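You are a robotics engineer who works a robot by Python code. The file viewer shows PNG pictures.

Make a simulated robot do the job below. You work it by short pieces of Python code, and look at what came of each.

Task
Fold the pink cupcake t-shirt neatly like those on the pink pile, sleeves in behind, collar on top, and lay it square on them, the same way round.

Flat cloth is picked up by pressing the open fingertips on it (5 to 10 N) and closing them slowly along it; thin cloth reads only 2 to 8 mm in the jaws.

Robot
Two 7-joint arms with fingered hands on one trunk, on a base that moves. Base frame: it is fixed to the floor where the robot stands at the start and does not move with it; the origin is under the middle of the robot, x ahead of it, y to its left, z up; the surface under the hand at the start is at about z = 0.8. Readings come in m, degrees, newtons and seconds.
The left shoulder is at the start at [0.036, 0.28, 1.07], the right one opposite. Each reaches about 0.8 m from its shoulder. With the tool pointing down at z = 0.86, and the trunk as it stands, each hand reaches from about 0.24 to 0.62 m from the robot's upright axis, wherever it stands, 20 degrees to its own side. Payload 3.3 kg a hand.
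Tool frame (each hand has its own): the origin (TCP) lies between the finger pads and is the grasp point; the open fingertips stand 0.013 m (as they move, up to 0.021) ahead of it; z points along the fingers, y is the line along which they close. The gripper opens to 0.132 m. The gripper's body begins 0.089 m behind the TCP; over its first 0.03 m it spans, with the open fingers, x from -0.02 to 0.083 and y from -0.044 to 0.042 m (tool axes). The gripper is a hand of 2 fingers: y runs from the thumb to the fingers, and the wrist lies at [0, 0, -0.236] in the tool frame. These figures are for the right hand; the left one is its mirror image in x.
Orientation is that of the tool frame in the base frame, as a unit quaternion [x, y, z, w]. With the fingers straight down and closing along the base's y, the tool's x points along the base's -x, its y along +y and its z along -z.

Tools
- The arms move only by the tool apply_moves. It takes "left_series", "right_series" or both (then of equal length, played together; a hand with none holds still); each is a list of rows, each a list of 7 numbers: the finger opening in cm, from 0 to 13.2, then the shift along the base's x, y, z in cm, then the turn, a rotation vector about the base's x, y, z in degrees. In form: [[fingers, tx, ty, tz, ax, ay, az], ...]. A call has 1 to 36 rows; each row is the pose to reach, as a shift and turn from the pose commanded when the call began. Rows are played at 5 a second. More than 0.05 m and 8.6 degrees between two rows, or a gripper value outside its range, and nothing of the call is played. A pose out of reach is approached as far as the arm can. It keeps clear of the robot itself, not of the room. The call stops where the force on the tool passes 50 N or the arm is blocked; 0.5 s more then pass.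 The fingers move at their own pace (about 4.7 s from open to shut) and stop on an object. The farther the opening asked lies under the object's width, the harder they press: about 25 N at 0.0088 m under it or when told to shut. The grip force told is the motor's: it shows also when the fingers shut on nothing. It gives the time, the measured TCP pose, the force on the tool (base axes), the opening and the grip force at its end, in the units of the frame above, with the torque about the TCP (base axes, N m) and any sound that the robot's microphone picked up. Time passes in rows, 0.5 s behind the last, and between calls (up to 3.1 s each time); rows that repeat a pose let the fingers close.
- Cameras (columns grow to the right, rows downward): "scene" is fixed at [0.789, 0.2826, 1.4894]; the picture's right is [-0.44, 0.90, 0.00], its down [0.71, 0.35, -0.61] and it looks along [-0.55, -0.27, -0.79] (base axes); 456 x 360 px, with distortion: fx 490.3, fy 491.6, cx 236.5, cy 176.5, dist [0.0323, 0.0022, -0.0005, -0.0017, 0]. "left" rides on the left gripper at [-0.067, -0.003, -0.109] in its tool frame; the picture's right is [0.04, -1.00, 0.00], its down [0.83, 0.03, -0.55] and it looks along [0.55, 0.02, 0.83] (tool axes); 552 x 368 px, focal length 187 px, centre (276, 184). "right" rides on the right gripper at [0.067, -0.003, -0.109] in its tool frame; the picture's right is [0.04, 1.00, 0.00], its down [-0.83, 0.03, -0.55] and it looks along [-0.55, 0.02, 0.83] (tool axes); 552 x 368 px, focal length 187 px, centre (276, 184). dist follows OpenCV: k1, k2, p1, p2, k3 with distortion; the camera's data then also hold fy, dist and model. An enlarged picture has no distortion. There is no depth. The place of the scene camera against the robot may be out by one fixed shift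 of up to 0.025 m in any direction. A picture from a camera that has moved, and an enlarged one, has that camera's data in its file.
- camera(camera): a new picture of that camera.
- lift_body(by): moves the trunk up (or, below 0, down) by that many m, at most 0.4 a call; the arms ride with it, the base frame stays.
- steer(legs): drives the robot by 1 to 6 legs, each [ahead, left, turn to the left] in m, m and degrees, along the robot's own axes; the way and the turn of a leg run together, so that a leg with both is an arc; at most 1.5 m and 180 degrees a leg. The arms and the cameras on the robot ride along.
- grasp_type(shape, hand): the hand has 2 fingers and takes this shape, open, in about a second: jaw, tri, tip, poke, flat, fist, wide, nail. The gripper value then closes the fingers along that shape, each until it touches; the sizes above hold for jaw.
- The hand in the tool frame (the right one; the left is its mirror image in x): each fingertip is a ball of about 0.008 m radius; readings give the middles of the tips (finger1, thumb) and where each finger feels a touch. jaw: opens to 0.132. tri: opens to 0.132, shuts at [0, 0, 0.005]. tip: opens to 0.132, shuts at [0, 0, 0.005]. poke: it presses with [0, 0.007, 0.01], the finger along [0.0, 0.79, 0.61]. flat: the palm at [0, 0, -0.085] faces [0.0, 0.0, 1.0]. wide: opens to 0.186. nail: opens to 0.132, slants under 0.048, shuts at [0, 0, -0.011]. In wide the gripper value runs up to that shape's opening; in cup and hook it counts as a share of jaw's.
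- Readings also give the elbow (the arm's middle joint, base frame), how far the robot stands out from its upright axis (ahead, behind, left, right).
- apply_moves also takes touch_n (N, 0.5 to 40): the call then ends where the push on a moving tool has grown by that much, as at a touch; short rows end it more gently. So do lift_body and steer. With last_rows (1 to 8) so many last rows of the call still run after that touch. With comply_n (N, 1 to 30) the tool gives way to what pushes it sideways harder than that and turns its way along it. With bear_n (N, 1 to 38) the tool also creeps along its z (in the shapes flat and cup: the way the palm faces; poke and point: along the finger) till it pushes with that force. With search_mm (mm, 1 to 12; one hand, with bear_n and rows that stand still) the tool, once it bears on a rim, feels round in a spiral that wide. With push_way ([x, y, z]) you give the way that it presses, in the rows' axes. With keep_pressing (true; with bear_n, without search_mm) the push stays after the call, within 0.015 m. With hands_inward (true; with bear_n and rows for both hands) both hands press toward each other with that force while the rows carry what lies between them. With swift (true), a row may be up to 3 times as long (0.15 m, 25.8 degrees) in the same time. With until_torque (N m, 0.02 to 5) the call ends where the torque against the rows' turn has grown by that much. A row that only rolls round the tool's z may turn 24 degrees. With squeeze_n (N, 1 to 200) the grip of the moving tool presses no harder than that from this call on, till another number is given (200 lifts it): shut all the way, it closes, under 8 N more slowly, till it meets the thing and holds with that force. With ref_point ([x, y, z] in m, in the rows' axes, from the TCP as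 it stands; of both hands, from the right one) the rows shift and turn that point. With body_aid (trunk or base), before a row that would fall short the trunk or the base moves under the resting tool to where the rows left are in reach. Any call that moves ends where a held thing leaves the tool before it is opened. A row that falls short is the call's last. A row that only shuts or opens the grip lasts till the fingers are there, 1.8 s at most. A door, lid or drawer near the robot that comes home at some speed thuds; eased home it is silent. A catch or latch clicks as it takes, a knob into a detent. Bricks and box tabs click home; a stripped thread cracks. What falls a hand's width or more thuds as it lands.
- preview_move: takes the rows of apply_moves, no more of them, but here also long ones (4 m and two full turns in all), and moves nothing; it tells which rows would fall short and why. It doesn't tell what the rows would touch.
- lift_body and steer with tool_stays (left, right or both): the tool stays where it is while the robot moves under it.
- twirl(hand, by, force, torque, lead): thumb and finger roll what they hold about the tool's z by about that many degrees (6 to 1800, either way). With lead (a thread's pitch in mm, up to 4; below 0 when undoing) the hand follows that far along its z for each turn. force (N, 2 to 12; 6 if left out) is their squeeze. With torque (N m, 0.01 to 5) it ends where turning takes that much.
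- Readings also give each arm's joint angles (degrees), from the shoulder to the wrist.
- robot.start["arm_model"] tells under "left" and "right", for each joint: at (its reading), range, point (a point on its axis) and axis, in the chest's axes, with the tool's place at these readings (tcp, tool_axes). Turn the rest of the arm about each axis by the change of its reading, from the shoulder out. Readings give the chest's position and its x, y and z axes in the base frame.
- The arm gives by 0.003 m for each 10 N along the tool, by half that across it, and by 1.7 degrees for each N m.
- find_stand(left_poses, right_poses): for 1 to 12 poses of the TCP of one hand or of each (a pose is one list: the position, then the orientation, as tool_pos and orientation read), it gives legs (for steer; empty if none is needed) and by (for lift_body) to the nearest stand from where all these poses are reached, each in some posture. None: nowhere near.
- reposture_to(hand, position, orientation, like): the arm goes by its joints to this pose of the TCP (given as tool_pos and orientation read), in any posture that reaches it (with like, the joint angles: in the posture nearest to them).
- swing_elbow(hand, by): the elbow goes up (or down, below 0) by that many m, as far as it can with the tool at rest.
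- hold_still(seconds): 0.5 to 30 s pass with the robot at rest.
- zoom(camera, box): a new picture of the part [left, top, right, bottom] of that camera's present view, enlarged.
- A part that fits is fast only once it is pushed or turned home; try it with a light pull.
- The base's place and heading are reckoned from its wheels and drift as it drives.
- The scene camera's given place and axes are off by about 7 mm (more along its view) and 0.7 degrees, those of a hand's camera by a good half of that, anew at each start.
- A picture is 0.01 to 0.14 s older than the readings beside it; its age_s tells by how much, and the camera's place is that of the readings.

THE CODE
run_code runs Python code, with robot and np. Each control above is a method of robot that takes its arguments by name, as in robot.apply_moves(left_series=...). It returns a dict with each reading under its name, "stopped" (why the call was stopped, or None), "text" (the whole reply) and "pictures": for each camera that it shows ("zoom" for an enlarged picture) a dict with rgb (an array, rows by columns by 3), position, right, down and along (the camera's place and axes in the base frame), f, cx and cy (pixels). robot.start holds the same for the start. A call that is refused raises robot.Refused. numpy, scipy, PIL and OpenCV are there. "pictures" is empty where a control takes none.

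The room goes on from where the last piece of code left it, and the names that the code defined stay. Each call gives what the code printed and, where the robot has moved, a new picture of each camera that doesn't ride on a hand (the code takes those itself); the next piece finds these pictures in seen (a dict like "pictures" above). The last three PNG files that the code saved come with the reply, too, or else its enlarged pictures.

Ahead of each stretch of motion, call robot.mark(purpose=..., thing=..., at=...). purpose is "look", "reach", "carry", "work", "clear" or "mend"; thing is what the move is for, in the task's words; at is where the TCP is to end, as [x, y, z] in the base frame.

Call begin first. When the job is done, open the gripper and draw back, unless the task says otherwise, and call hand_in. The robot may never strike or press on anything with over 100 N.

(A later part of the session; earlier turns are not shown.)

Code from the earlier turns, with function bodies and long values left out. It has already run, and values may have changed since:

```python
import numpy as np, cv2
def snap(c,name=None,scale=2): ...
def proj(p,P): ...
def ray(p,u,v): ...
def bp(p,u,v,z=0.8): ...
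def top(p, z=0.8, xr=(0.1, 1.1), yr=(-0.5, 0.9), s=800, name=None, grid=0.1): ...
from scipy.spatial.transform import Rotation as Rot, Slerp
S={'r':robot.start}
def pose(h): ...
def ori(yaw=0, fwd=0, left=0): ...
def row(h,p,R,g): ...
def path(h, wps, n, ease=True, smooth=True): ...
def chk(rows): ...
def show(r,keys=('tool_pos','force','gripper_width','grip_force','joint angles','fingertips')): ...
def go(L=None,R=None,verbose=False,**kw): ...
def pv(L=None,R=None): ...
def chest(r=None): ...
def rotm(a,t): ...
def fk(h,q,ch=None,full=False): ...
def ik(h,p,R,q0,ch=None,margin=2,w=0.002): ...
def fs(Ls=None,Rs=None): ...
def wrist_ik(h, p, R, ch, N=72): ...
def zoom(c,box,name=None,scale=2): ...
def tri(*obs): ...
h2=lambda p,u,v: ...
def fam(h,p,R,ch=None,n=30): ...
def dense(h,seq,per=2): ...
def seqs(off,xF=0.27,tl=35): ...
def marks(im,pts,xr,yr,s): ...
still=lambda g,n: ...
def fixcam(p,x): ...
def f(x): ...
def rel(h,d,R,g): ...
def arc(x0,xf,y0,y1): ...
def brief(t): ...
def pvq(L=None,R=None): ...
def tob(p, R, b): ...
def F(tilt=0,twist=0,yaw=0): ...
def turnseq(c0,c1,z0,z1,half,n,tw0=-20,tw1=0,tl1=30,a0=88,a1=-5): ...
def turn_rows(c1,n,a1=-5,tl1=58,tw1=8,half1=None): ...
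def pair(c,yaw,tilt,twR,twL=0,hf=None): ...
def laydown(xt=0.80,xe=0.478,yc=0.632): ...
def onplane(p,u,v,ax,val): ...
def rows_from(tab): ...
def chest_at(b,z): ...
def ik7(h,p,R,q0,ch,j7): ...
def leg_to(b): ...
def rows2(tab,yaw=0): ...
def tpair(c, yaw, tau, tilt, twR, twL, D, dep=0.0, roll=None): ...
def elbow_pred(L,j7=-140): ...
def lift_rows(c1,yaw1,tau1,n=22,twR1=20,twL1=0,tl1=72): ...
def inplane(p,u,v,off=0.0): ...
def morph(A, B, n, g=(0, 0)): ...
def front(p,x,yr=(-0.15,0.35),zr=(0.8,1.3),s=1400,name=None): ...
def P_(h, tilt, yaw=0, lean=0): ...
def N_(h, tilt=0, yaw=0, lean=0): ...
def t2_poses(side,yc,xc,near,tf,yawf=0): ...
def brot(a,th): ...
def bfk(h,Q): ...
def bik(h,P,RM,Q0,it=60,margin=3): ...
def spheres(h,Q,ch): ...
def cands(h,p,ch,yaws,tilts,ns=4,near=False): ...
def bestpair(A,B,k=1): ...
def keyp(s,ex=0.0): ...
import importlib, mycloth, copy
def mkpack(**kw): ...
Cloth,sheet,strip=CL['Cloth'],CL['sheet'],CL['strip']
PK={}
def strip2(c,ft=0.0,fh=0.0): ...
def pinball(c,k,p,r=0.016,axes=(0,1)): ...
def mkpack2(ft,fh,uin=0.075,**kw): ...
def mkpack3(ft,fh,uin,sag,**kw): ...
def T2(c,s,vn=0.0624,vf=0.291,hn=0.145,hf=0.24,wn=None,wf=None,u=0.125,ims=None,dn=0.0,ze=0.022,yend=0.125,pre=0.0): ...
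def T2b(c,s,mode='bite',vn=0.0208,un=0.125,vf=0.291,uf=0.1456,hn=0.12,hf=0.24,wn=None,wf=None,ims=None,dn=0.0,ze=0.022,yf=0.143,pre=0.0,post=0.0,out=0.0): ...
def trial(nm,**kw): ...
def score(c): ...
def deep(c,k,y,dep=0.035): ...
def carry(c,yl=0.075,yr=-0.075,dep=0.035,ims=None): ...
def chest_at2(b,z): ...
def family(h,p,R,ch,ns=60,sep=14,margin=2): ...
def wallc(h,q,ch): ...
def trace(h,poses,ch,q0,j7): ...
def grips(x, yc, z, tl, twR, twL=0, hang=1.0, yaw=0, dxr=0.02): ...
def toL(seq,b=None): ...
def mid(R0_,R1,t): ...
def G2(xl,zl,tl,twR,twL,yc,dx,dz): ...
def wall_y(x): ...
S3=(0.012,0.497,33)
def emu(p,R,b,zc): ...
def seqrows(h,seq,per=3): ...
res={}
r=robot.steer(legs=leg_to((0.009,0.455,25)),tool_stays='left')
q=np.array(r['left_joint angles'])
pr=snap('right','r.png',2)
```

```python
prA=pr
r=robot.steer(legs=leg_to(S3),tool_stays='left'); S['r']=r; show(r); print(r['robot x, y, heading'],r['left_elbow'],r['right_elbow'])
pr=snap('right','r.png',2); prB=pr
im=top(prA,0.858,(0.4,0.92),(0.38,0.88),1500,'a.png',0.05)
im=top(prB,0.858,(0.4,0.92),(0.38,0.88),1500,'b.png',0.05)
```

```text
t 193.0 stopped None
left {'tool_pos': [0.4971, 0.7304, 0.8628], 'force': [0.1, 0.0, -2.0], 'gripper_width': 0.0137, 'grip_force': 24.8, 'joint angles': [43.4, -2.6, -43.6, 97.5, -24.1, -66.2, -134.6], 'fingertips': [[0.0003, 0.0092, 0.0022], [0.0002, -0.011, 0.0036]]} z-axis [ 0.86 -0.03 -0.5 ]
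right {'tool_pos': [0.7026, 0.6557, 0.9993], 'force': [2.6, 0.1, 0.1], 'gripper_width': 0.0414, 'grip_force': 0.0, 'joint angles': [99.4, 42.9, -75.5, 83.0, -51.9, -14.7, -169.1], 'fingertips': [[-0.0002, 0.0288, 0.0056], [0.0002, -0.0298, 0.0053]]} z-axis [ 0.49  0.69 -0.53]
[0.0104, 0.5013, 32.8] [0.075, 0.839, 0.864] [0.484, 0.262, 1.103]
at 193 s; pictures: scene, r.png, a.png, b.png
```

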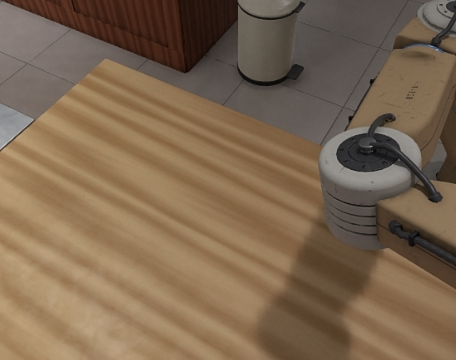

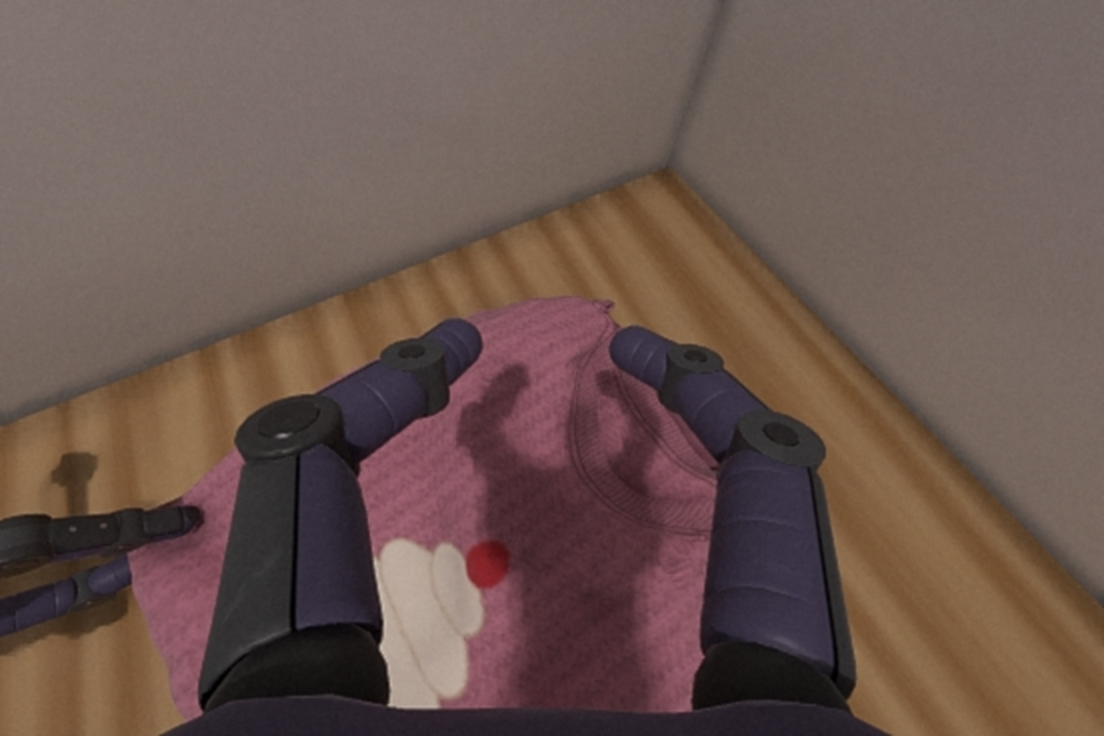

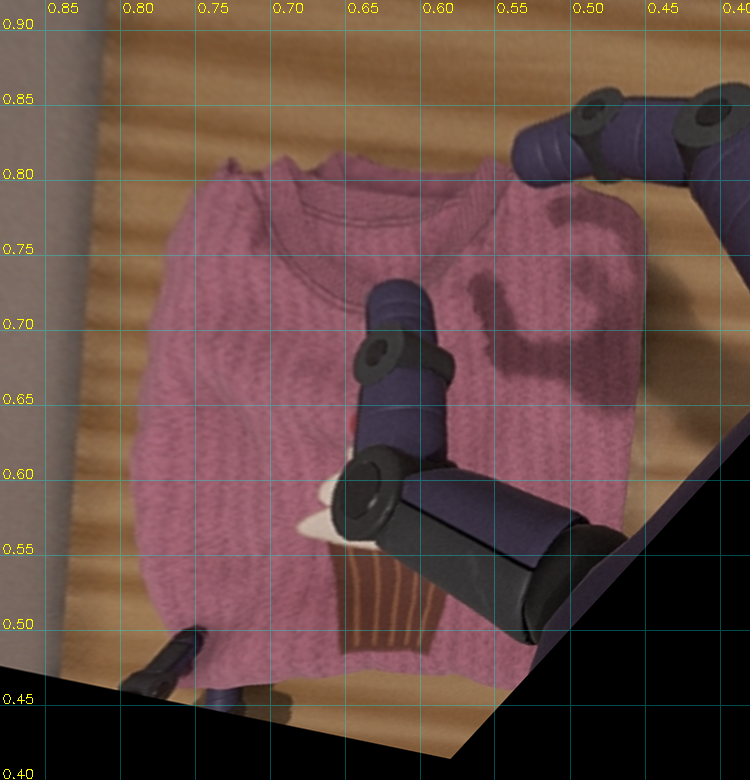

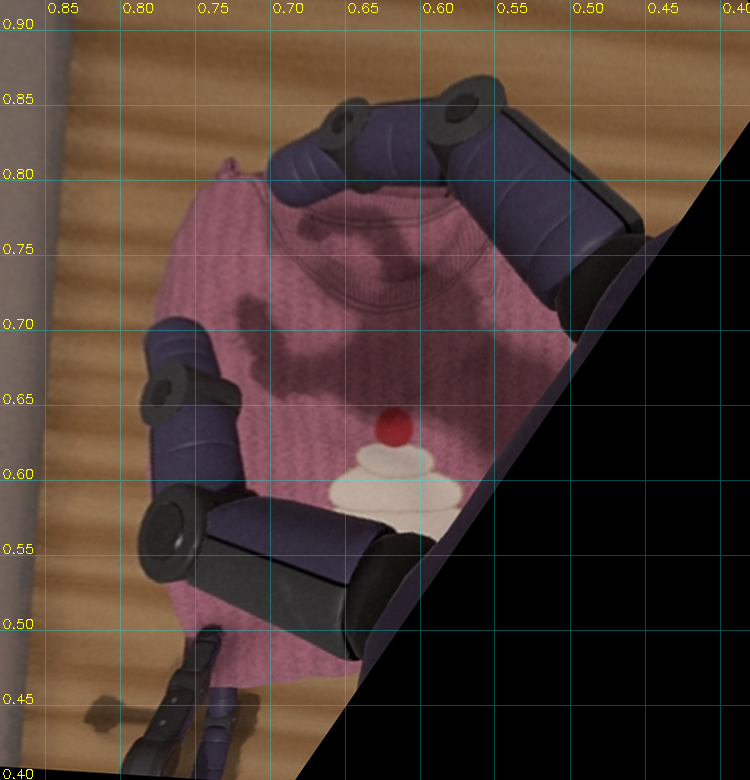

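```python
pl=snap('left','l.png',2)
print('table corner A',onplane(prA,540,100,2,0.8),'B',onplane(prB,667,167,2,0.8))
print('table left edge B',onplane(prB,5,428,2,0.8),onplane(prB,300,312,2,0.8),'A',onplane(prA,5,328,2,0.8),onplane(prA,280,213,2,0.8))
print('far edge B',onplane(prB,1100,600,2,0.8),'A',onplane(prA,1100,572,2,0.8))
print('tip thing',tri(h2(prA,470,203),h2(prB,610,302)))
print('collar L',tri(h2(prA,466,215),h2(prB,612,320)))
print('neck front',tri(h2(prA,428,290),h2(prB,572,425)))
print('cupcake L',tri(h2(prA,226,398),h2(prB,392,541)))
z=zoom('right',(200,120,360,240),'a.png',2)
```

```text
table corner A [1.031 0.877 0.8  ] B [1.028 0.874 0.8  ]
table left edge B [0.353 0.92  0.8  ] [0.586 0.904 0.8  ] A [0.426 0.922 0.8  ] [0.674 0.9   0.8  ]
far edge B [0.997 0.34  0.8  ] A [0.981 0.159 0.8  ]
tip thing (array([0.8136, 0.7279, 0.8546]), array([0.001, 0.001]))
collar L (array([0.7978, 0.7089, 0.8646]), array([0.002, 0.002]))
neck front (array([0.7232, 0.6561, 0.8725]), array([0.0002, 0.0002]))
cupcake L (array([0.5926, 0.6518, 0.8927]), array([0.01, 0.01]))
at 193 s; pictures: l.png, a.png
```

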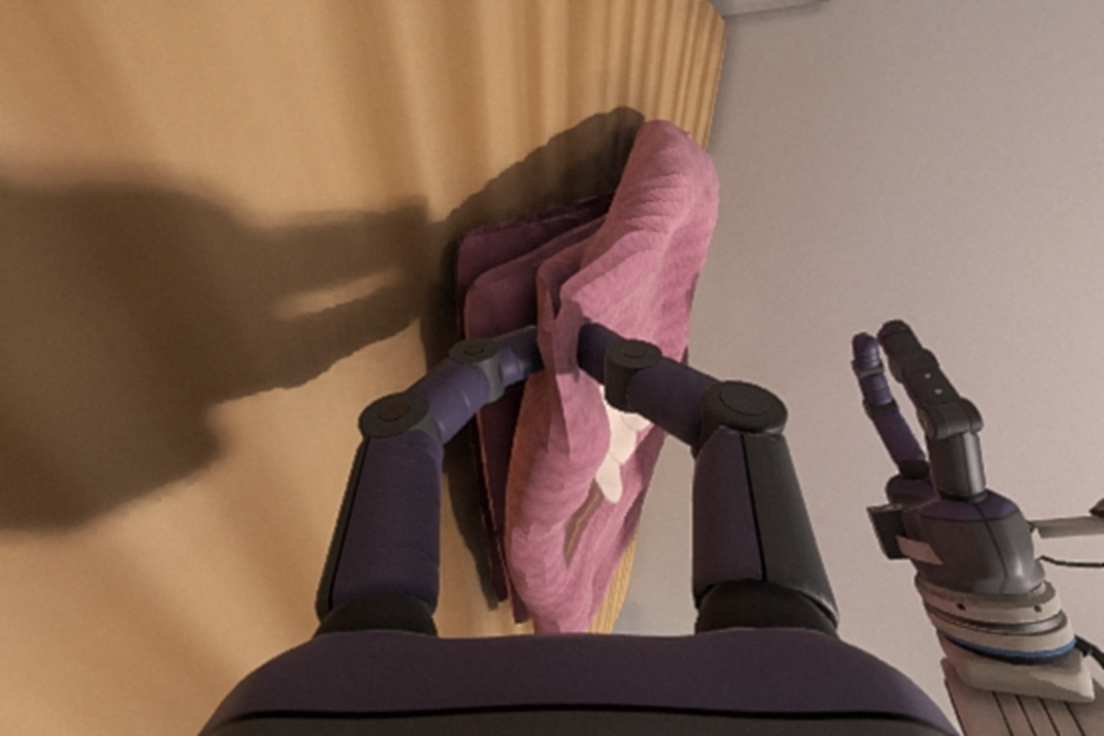

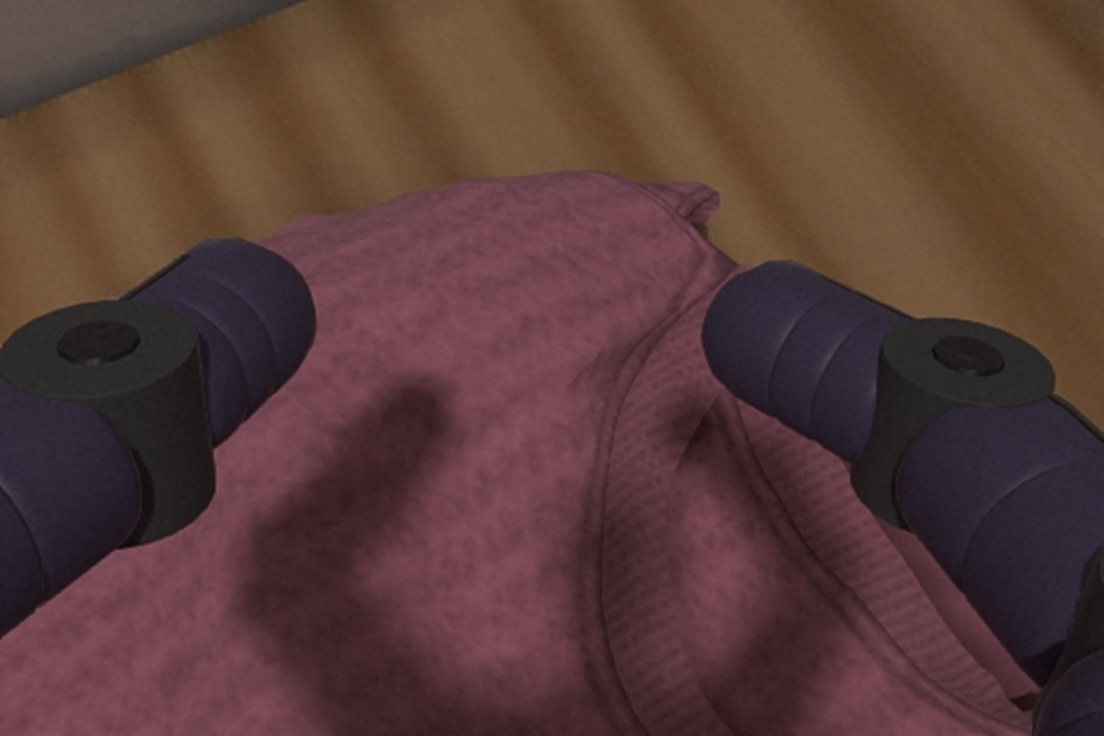

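```python
print('pile NL',onplane(pl,470,292,2,0.827),'left edge',onplane(pl,520,252,2,0.829),onplane(pl,590,222,2,0.829),'NR',onplane(pl,520,622,2,0.827))
print('L shoulder',[onplane(pl,655,121,2,z) for z in (0.84,0.85,0.86)])
def T2c(c,s,us=(0.104,0.125),vf=0.27,hn=0.125,wn=0.125,hf=0.25,wf=0.22,dn=0.03,yf=0.117,yn=None,xe=0.0,ims=None,ze=0.024):
    c.pins={}; js=[c.near(s*u,vf) for u in us]; i=c.near(s*0.125,0)
    a=pinball(c,'n',c.X[i]+[0.012,0,0],0.016); b=c.pin('f',js); gap=np.linalg.norm((b-a)[:2])-0.003
    ae=np.array([a[0]+xe,a[1] if yn is None else s*yn,min(ze,a[2])]); be=np.array([b[0]+xe,s*yf,ze])
    A1=ae+[dn,-s*wn,hn]; B1=be+[0,-s*wf,hf]
    def at(t,a,b):
        A=a+(A1-a)*t; B=b+(B1-b)*t
        B[0]=A[0]+np.sqrt(max(gap**2-(B[1]-A[1])**2-(B[2]-A[2])**2,1e-4)); return A,B
    up=[at(t,a,b) for t in np.linspace(0.15,1,7)]
    c.move({'n':[p[0] for p in up],'f':[p[1] for p in up]},2.0); c.run(0.4,damp=5)
    if ims is not None: ims+=[c.img('far')]
    dnw=[at(t,ae,be) for t in np.linspace(0.9,0,8)]
    c.move({'n':[p[0] for p in dnw],'f':[p[1] for p in dnw]},2.2); c.pins={}; c.run(0.5,damp=6)
def edges(c):
    return ' '.join('%.3f/%.3f'%(c.X[m,1].min(),c.X[m,1].max()) for m in [np.abs(c.U[:,1]-v)<0.012 for v in (0.10,0.19,0.29)])
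PS={}
for nm in ('A2','C2'):
    c=copy.deepcopy(PK[nm]); c.X[:,1]+=0.055*c.X[:,0]*np.where(c.U[:,1]>0,1,0.4); c.run(0.3,damp=10); PS[nm]=c; print(nm,edges(c))
allims=[]
for kw in (dict(wf=0.19),dict(wf=0.215),dict(wf=0.24)):
    for nm in ('A2','C2'):
        c=copy.deepcopy(PS[nm]); T2c(c,1,ims=allims,**kw); print(nm,kw,edges(c)); allims+=[c.img('top'),c.img('top',hide=True)]
sheet(allims,'a.png',6)
```

```text
pile NL [0.5   0.746 0.827] left edge [0.53  0.752 0.829] [0.597 0.748 0.829] NR [0.489 0.49  0.827]
L shoulder [array([0.661, 0.79 , 0.84 ]), array([0.628, 0.792, 0.85 ]), array([0.596, 0.793, 0.86 ])]
A2 -0.150/0.165 -0.164/0.184 -0.176/0.204
C2 -0.141/0.159 -0.151/0.174 -0.161/0.198
A2 {'wf': 0.19} -0.156/0.139 -0.165/0.136 -0.185/0.094
C2 {'wf': 0.19} -0.141/0.135 -0.158/0.122 -0.161/0.107
A2 {'wf': 0.215} -0.155/0.142 -0.165/0.139 -0.186/0.108
C2 {'wf': 0.215} -0.142/0.140 -0.160/0.134 -0.160/0.131
A2 {'wf': 0.24} -0.155/0.134 -0.169/0.126 -0.172/0.095
C2 {'wf': 0.24} -0.142/0.139 -0.160/0.134 -0.160/0.119
at 193 s; pictures: none, as the robot has not moved
```

```python
sheet([allims[i] for i in (0,1,3,4,6,7,9,10,12,13,15,16)],'b.png',4)
```

```text
at 193 s; pictures: b.png
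```

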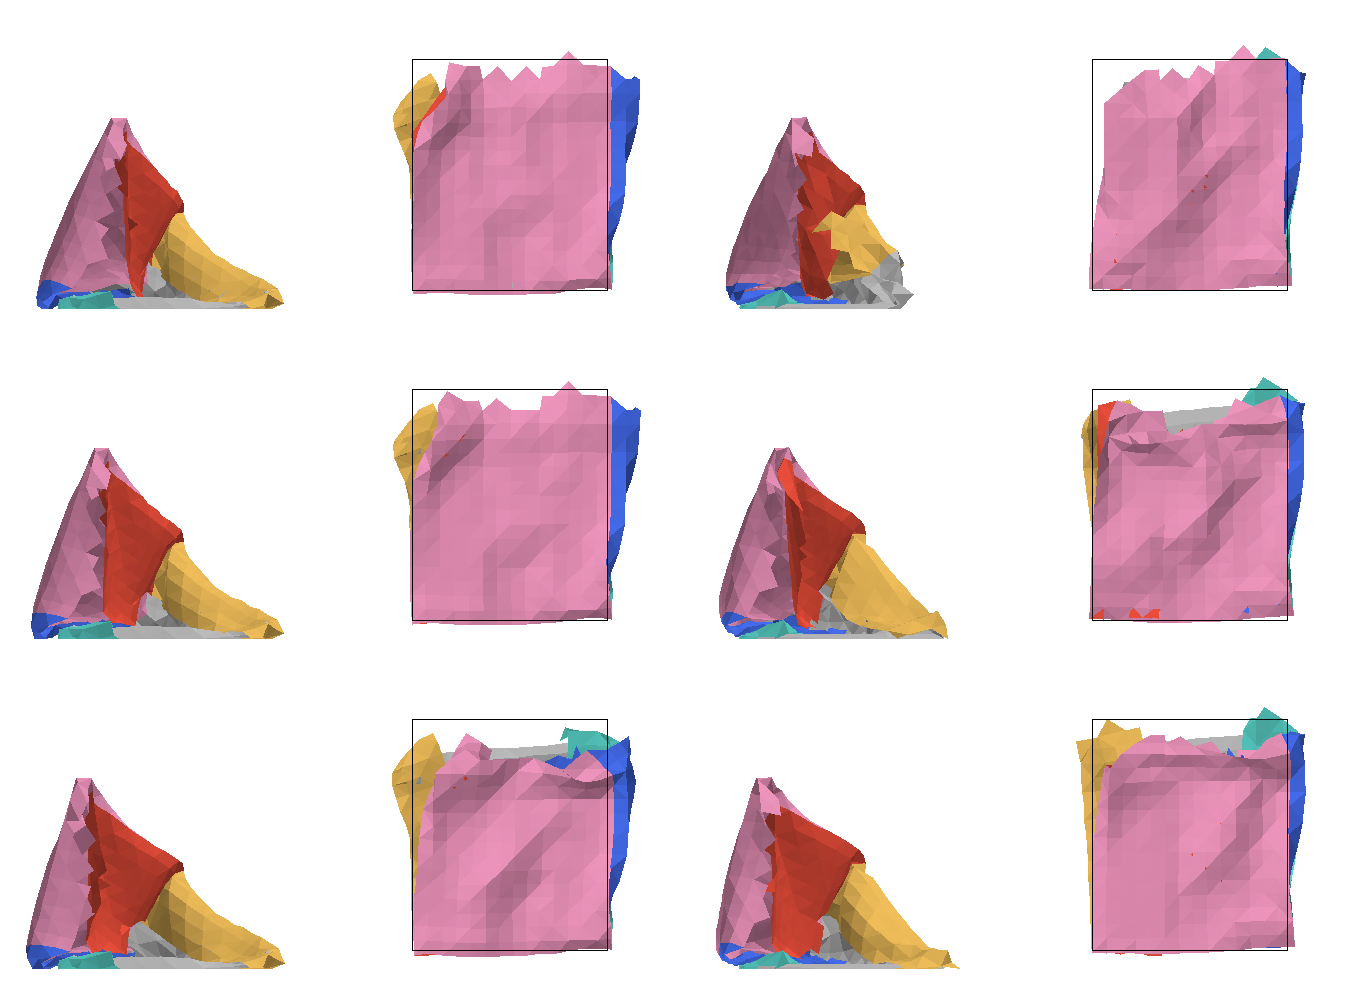

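```python
def T2d(c,s,us=(0.104,0.125),vf=0.291,hn=0.125,wn=0.125,hf=0.24,wf=0.22,df=0.0,yf=0.135,yn=None,xe=0.0,ov=0.0,ims=None,ze=0.024,un=0.125):
    c.pins={}; js=[c.near(s*u,vf) for u in us]; i=c.near(s*un,0)
    a=pinball(c,'n',c.X[i]+[0.012,0,0],0.016); b=c.pin('f',js); gap=np.linalg.norm((b-a)[:2])-0.002
    ae=np.array([a[0]+xe,a[1] if yn is None else s*yn,min(ze,a[2])]); be=np.array([b[0]+xe,s*yf,ze])
    A1=ae+[0,-s*wn,hn]; B1=be+[df,-s*wf,hf]
    def at(t,a,b,o=0):
        A=a+(A1-a)*t; B=b+(B1-b)*t; B[0]+=o*np.sin(np.pi*t)
        A[0]=B[0]-np.sqrt(max(gap**2-(B[1]-A[1])**2-(B[2]-A[2])**2,1e-4)); return A,B
    up=[at(t,a,b) for t in np.linspace(0.15,1,7)]
    c.move({'n':[p[0] for p in up],'f':[p[1] for p in up]},2.0); c.run(0.4,damp=5)
    if ims is not None: ims+=[c.img('far')]
    dnw=[at(t,ae,be,ov) for t in np.linspace(0.9,0,8)]
    c.move({'n':[p[0] for p in dnw],'f':[p[1] for p in dnw]},2.2); c.pins={}; c.run(0.5,damp=6)
allims=[]
for kw in (dict(),dict(hn=0.145,wn=0.14),dict(hn=0.135,wn=0.13,ov=0.02),dict(hn=0.135,wn=0.13,hf=0.22,wf=0.21,ov=0.012)):
    for nm in ('A2','C2'):
        c=copy.deepcopy(PS[nm]); T2d(c,1,ims=allims,**kw); print(nm,kw,edges(c)); allims+=[c.img('top')]
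sheet(allims,'a.png',4)
```

```text
A2 {} -0.152/0.141 -0.165/0.142 -0.175/0.137
C2 {} -0.141/0.149 -0.150/0.152 -0.160/0.143
A2 {'hn': 0.145, 'wn': 0.14} -0.153/0.142 -0.166/0.147 -0.174/0.156
C2 {'hn': 0.145, 'wn': 0.14} -0.144/0.146 -0.150/0.145 -0.156/0.139
A2 {'hn': 0.135, 'wn': 0.13, 'ov': 0.02} -0.152/0.145 -0.166/0.148 -0.173/0.153
C2 {'hn': 0.135, 'wn': 0.13, 'ov': 0.02} -0.145/0.150 -0.153/0.148 -0.159/0.150
A2 {'hn': 0.135, 'wn': 0.13, 'hf': 0.22, 'wf': 0.21, 'ov': 0.012} -0.152/0.143 -0.165/0.149 -0.170/0.155
C2 {'hn': 0.135, 'wn': 0.13, 'hf': 0.22, 'wf': 0.21, 'ov': 0.012} -0.144/0.142 -0.151/0.142 -0.158/0.133
at 193 s; pictures: a.png
```

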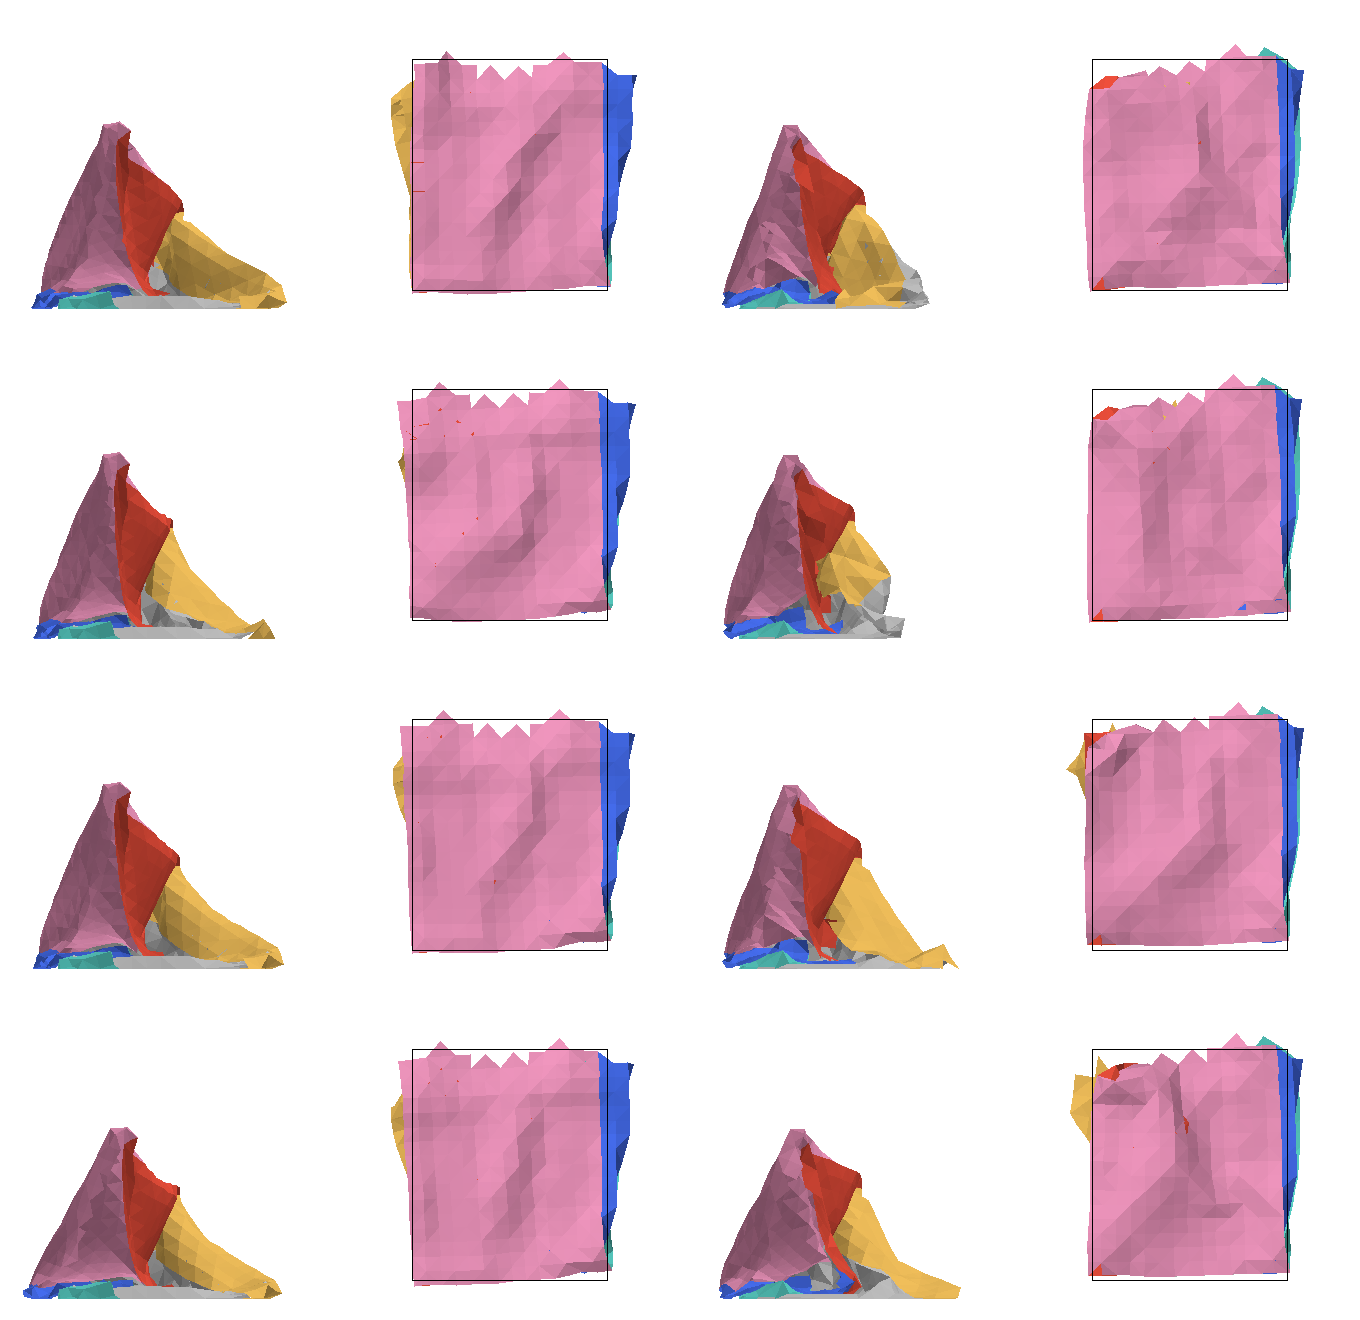

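```python
def rolled(R,a): return R*Rot.from_euler('z',a,degrees=True)
for yw in (52,58,64):
    o=[]
    for tl in (48,52,56,60,64):
        Rr=P_('right',tl,yw)
        R=dense('right',[(np.array([0.76,0.73,0.90]),Rr),(np.array([0.768,0.738,0.848]),Rr)],4)
        t=pvq(None,R); o.append((tl,'ok' if 'short' not in t else t[t.find('short by'):t.find('short by')+16]))
    print(yw,o)
Rr=P_('right',58,58); print(Rr.apply([0,1,0]),Rr.apply([1,0,0]), rolled(Rr,3).apply([0,1,0]))
```

```text
52 [(48, 'ok'), (52, 'ok'), (56, 'ok'), (60, 'ok'), (64, 'ok')]
58 [(48, 'short by 0.008 m'), (52, 'ok'), (56, 'ok'), (60, 'ok'), (64, 'ok')]
64 [(48, 'short by 0.014 m'), (52, 'short by 0.013 m'), (56, 'short by 0.007 m'), (60, 'ok'), (64, 'ok')]
[ 0.8480481  -0.52991926 -0.        ] [0.28081443 0.44939702 0.8480481 ] [ 0.83218918 -0.55271265 -0.04438341]
at 193 s; pictures: scene
```

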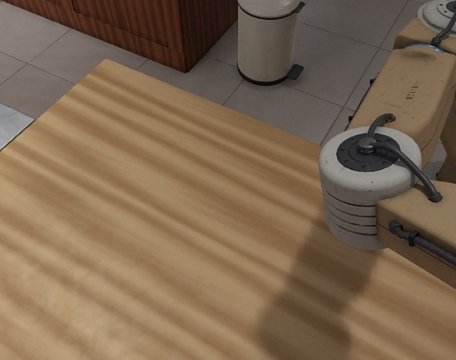

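```python
Rpin=rolled(P_('right',55,58),-4); ppin=np.array([0.764,0.729,0.862])
R=path('right',[(0.7,np.array([0.758,0.721,0.905]),Rpin,4.3),(1,ppin,Rpin,4.3)],9)
t=pvq(None,R); print(chk(R),t)
if 'short' not in t:
    robot.mark(purpose='mend',thing='left sleeve fold of the pink cupcake t-shirt',at=[0.764,0.729,0.85])
    go(None,R)
    go(None,still(4.3,7),bear_n=7,push_way=[0,0,-1],verbose=True)
    pr=snap('right','r.png',2); pl=snap('left','l.png',2)
```

```text
(np.float64(2.4), np.float64(1.34)) every row is in reach
t 195.2 stopped None
left {'tool_pos': [0.4972, 0.7304, 0.863], 'force': [0.0, 0.1, -1.9], 'gripper_width': 0.0137, 'grip_force': 24.7, 'joint angles': [43.5, -2.5, -43.7, 97.5, -24.0, -66.2, -134.5], 'fingertips': [[0.0003, 0.0092, 0.0022], [0.0002, -0.011, 0.0036]]} z-axis [ 0.86 -0.03 -0.5 ]
right {'tool_pos': [0.7649, 0.7302, 0.8619], 'force': [2.4, -0.1, 0.4], 'gripper_width': 0.0414, 'grip_force': 0.1, 'joint angles': [95.8, 17.4, -114.5, 37.6, -18.6, 13.4, -169.0], 'fingertips': [[-0.0002, 0.0288, 0.0056], [0.0002, -0.0298, 0.0053]]} z-axis [ 0.43  0.69 -0.57]
time_s: 196.9
left_tool_pos: [0.4973, 0.7305, 0.8628]
left_orientation: [-0.607, 0.619, -0.359, 0.345]
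left_force: [0.1, 0.2, -2.1]
left_mean force: [0.0, 0.18, -1.93]
left_ft_torque: [0.0, -0.34, -0.02]
left_gripper_width: 0.0134
left_grip_force: 25.2
left_shape: jaw
left_fingertips: [[0.0003, 0.0092, 0.0022], [0.0002, -0.011, 0.0036]]
left_joint angles: [43.5, -2.5, -43.7, 97.4, -24.0, -66.2, -134.5]
left_elbow: [0.075, 0.839, 0.864]
right_tool_pos: [0.7646, 0.7297, 0.8491]
right_orientation: [0.761, 0.456, 0.411, -0.21]
right_force: [2.3, -0.2, 1.4]
right_mean force: [2.17, -0.09, 1.22]
right_ft_torque: [-0.06, 0.29, 0.28]
right_gripper_width: 0.0414
right_grip_force: 0.1
right_shape: jaw
right_fingertips: [[-0.0002, 0.0288, 0.0056], [0.0002, -0.0298, 0.0053]]
right_joint angles: [94.2, 17.1, -114.6, 36.6, -17.3, 13.2, -169.3]
right_elbow: [0.467, 0.391, 1.064]
right joints allow a turn about the tool's z of: [360.0, -30.0]
trunk travel left (down, up): [-0.357, 0.404]
robot x, y, heading: [0.0104, 0.5012, 32.8]
stands out: [0.78, 0.3, 0.34, 0.41]
chest position: [0.0299, 0.5136, 1.0759]
chest axes: [[0.8377, 0.5406, -0.0769], [-0.5422, 0.8403, 0.0009], [0.0652, 0.0409, 0.997]]
at 198 s; pictures: scene, r.png, l.png
```

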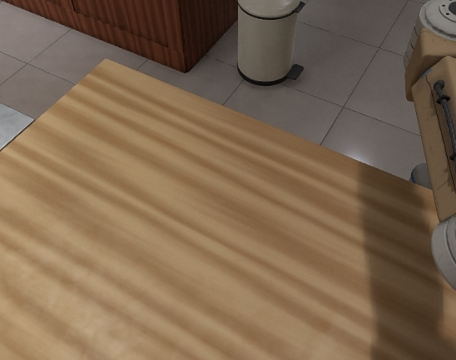

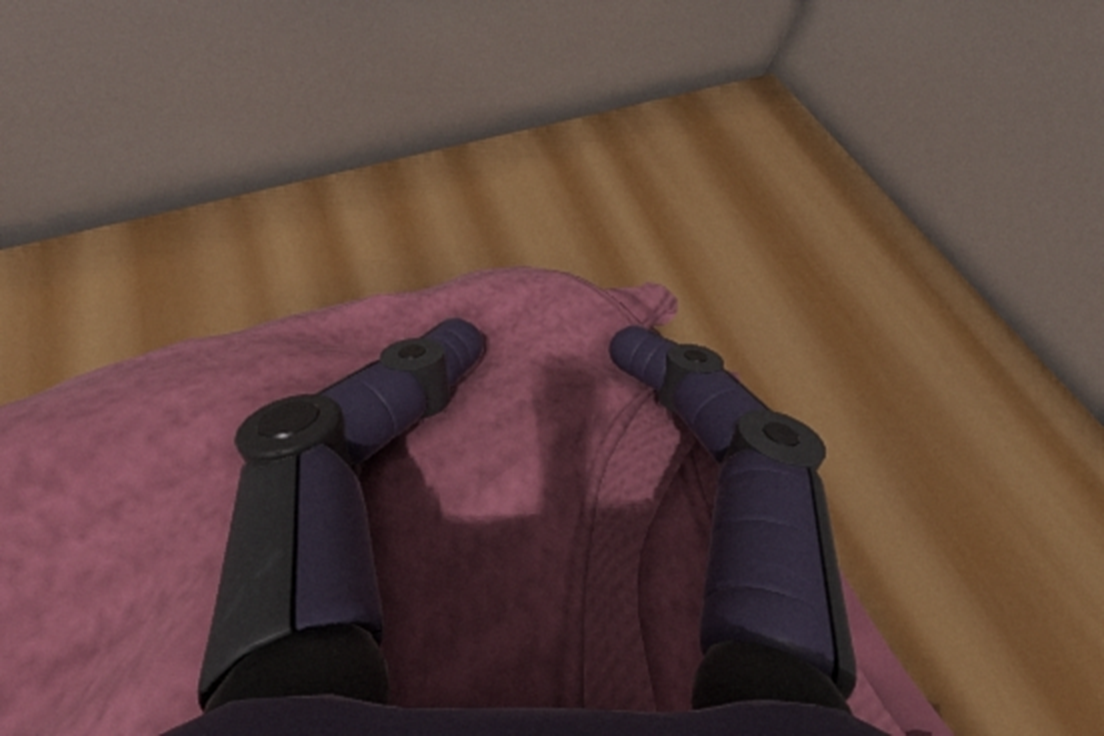

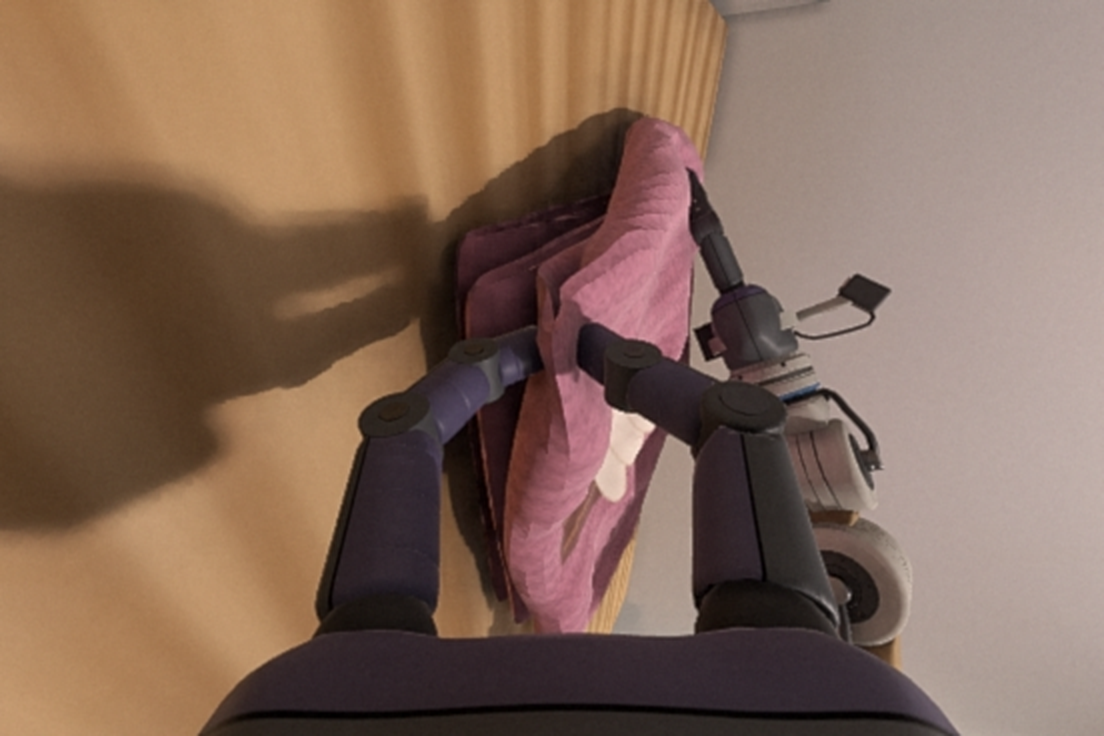

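```python
rows=[[4.3,-0.15,0,0,0,0,0],[4.3,-0.3,0,0,0,0,0]]+[[4.3,-0.3,0,0,0,0,0]]*4+[[float(g),-0.3,0,0,0,0,0] for g in np.linspace(4.3,0,12)[1:]]+[[0,-0.3,0,0,0,0,0]]*2
r=go(None,rows,bear_n=7,push_way=[0,0,-1]); print([l for l in r['text'].split('\n') if 'touch' in l or 'bear' in l or 'mean' in l])
pr=snap('right','r.png',2); pl=snap('left','l.png',2)
```

```text
t 204.6 stopped None
left {'tool_pos': [0.4972, 0.7307, 0.8629], 'force': [0.9, 0.3, -2.0], 'gripper_width': 0.0134, 'grip_force': 25.6, 'joint angles': [43.6, -2.6, -43.7, 97.2, -24.0, -66.0, -134.5], 'fingertips': [[0.0003, 0.0092, 0.0022], [0.0002, -0.011, 0.0036]]} z-axis [ 0.86 -0.03 -0.5 ]
right {'tool_pos': [0.7612, 0.7309, 0.8308], 'force': [0.7, 0.8, 7.1], 'gripper_width': 0.0123, 'grip_force': 25.0, 'joint angles': [91.7, 16.4, -114.9, 35.4, -15.2, 13.0, -169.6], 'fingertips': [[0.0004, 0.0078, 0.0012], [-0.0008, -0.0104, 0.0032]]} z-axis [ 0.43  0.7  -0.57]
['left_mean force: [0.31, 0.21, -1.94]', 'right_mean force: [1.75, 0.52, 4.66]']
at 205 s; pictures: scene, r.png, l.png
```

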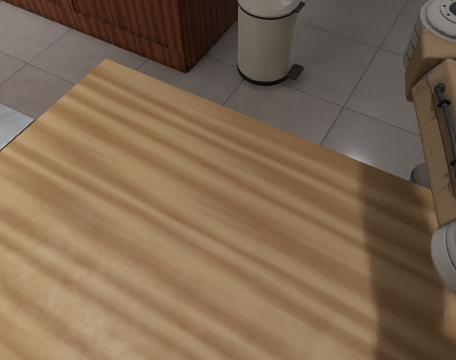

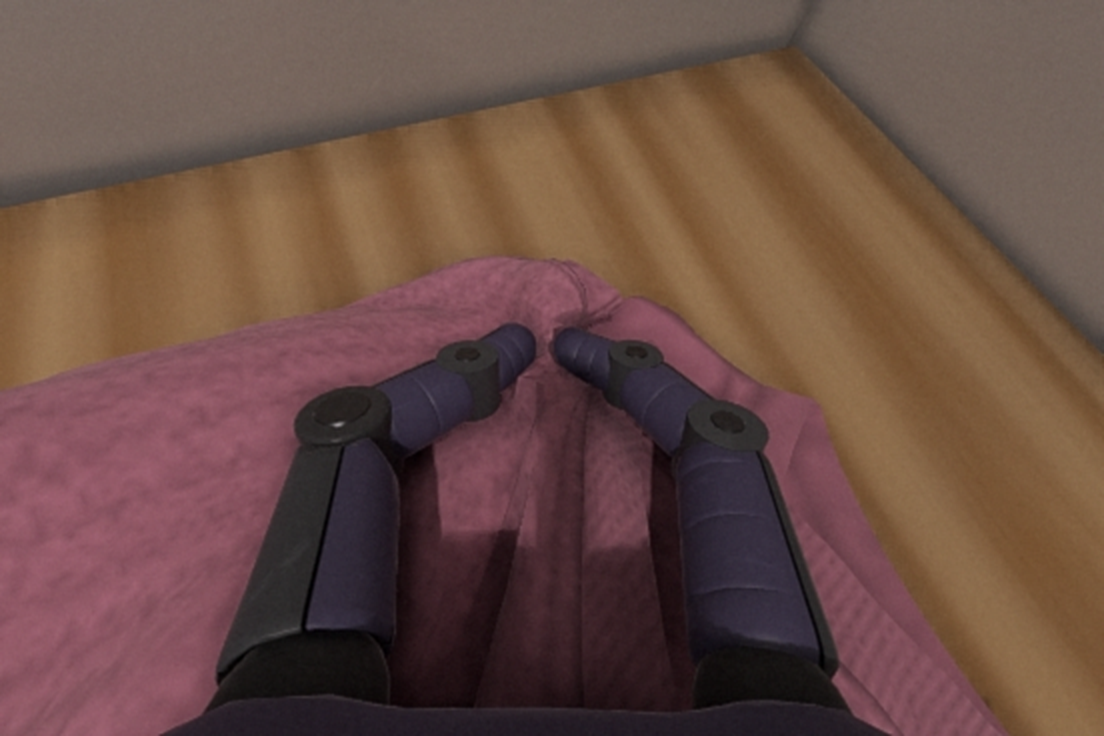

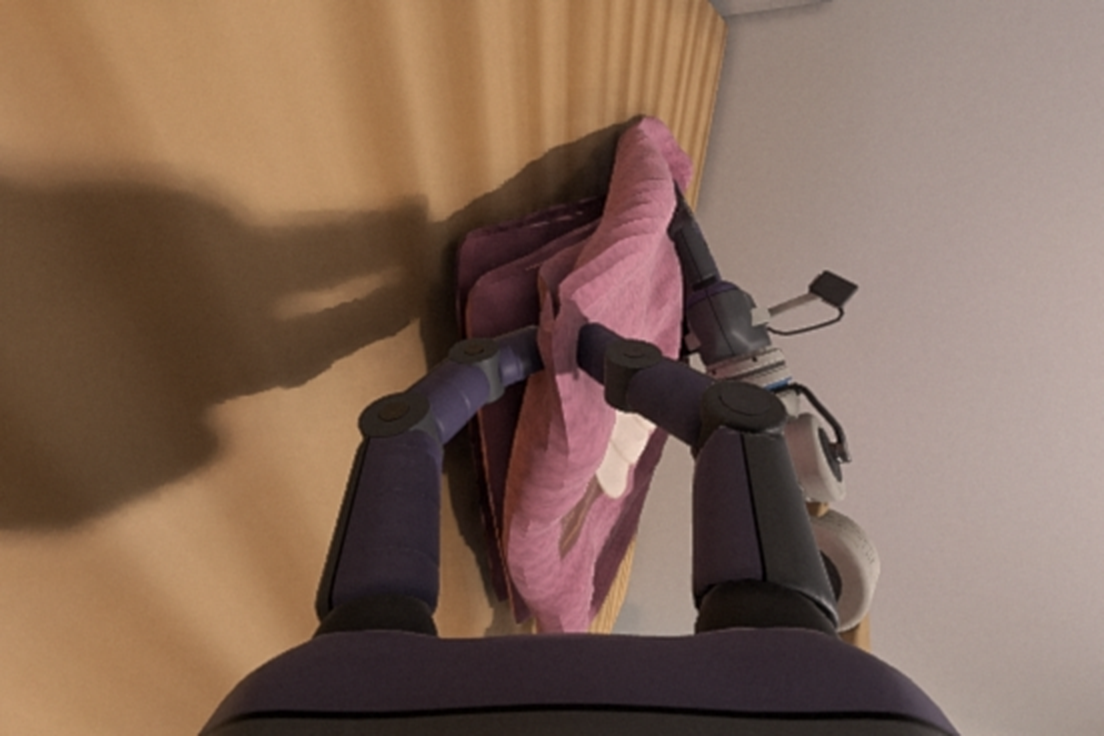

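```python
pR,RR=pose('right'); pL,RL=pose('left'); pR0=pR.copy(); pL0=pL.copy(); RR0=RR; RL0=RL
R=[row('right',pR+np.array(d),RR,0) for d in ((0,0,0.008),(0,-0.001,0.018),(0,-0.004,0.03),(0,-0.009,0.043),(0,-0.016,0.056))]
L=[row('left',pL+np.array(d),RL,0) for d in ((0,0,0),(0,0,0.001),(0,-0.001,0.003),(0.001,-0.003,0.006),(0.001,-0.006,0.01))]
r=go(L,R)
pr=snap('right','r.png',2); pl=snap('left','l.png',2); z=zoom('left',(270,30,400,150),'a.png',2)
```

```text
t 206.3 stopped None
left {'tool_pos': [0.498, 0.7248, 0.8723], 'force': [0.9, 0.2, -2.4], 'gripper_width': 0.0134, 'grip_force': 25.2, 'joint angles': [44.1, -4.0, -42.9, 97.7, -25.3, -68.0, -134.1], 'fingertips': [[0.0003, 0.0092, 0.0022], [0.0002, -0.011, 0.0036]]} z-axis [ 0.86 -0.03 -0.5 ]
right {'tool_pos': [0.7613, 0.7136, 0.8842], 'force': [1.5, 0.3, -0.2], 'gripper_width': 0.0123, 'grip_force': 24.6, 'joint angles': [102.6, 22.3, -122.1, 48.9, -15.9, 11.3, -162.1], 'fingertips': [[0.0004, 0.0078, 0.0012], [-0.0008, -0.0104, 0.0032]]} z-axis [ 0.44  0.69 -0.58]
at 206 s; pictures: scene, r.png, l.png, a.png
```

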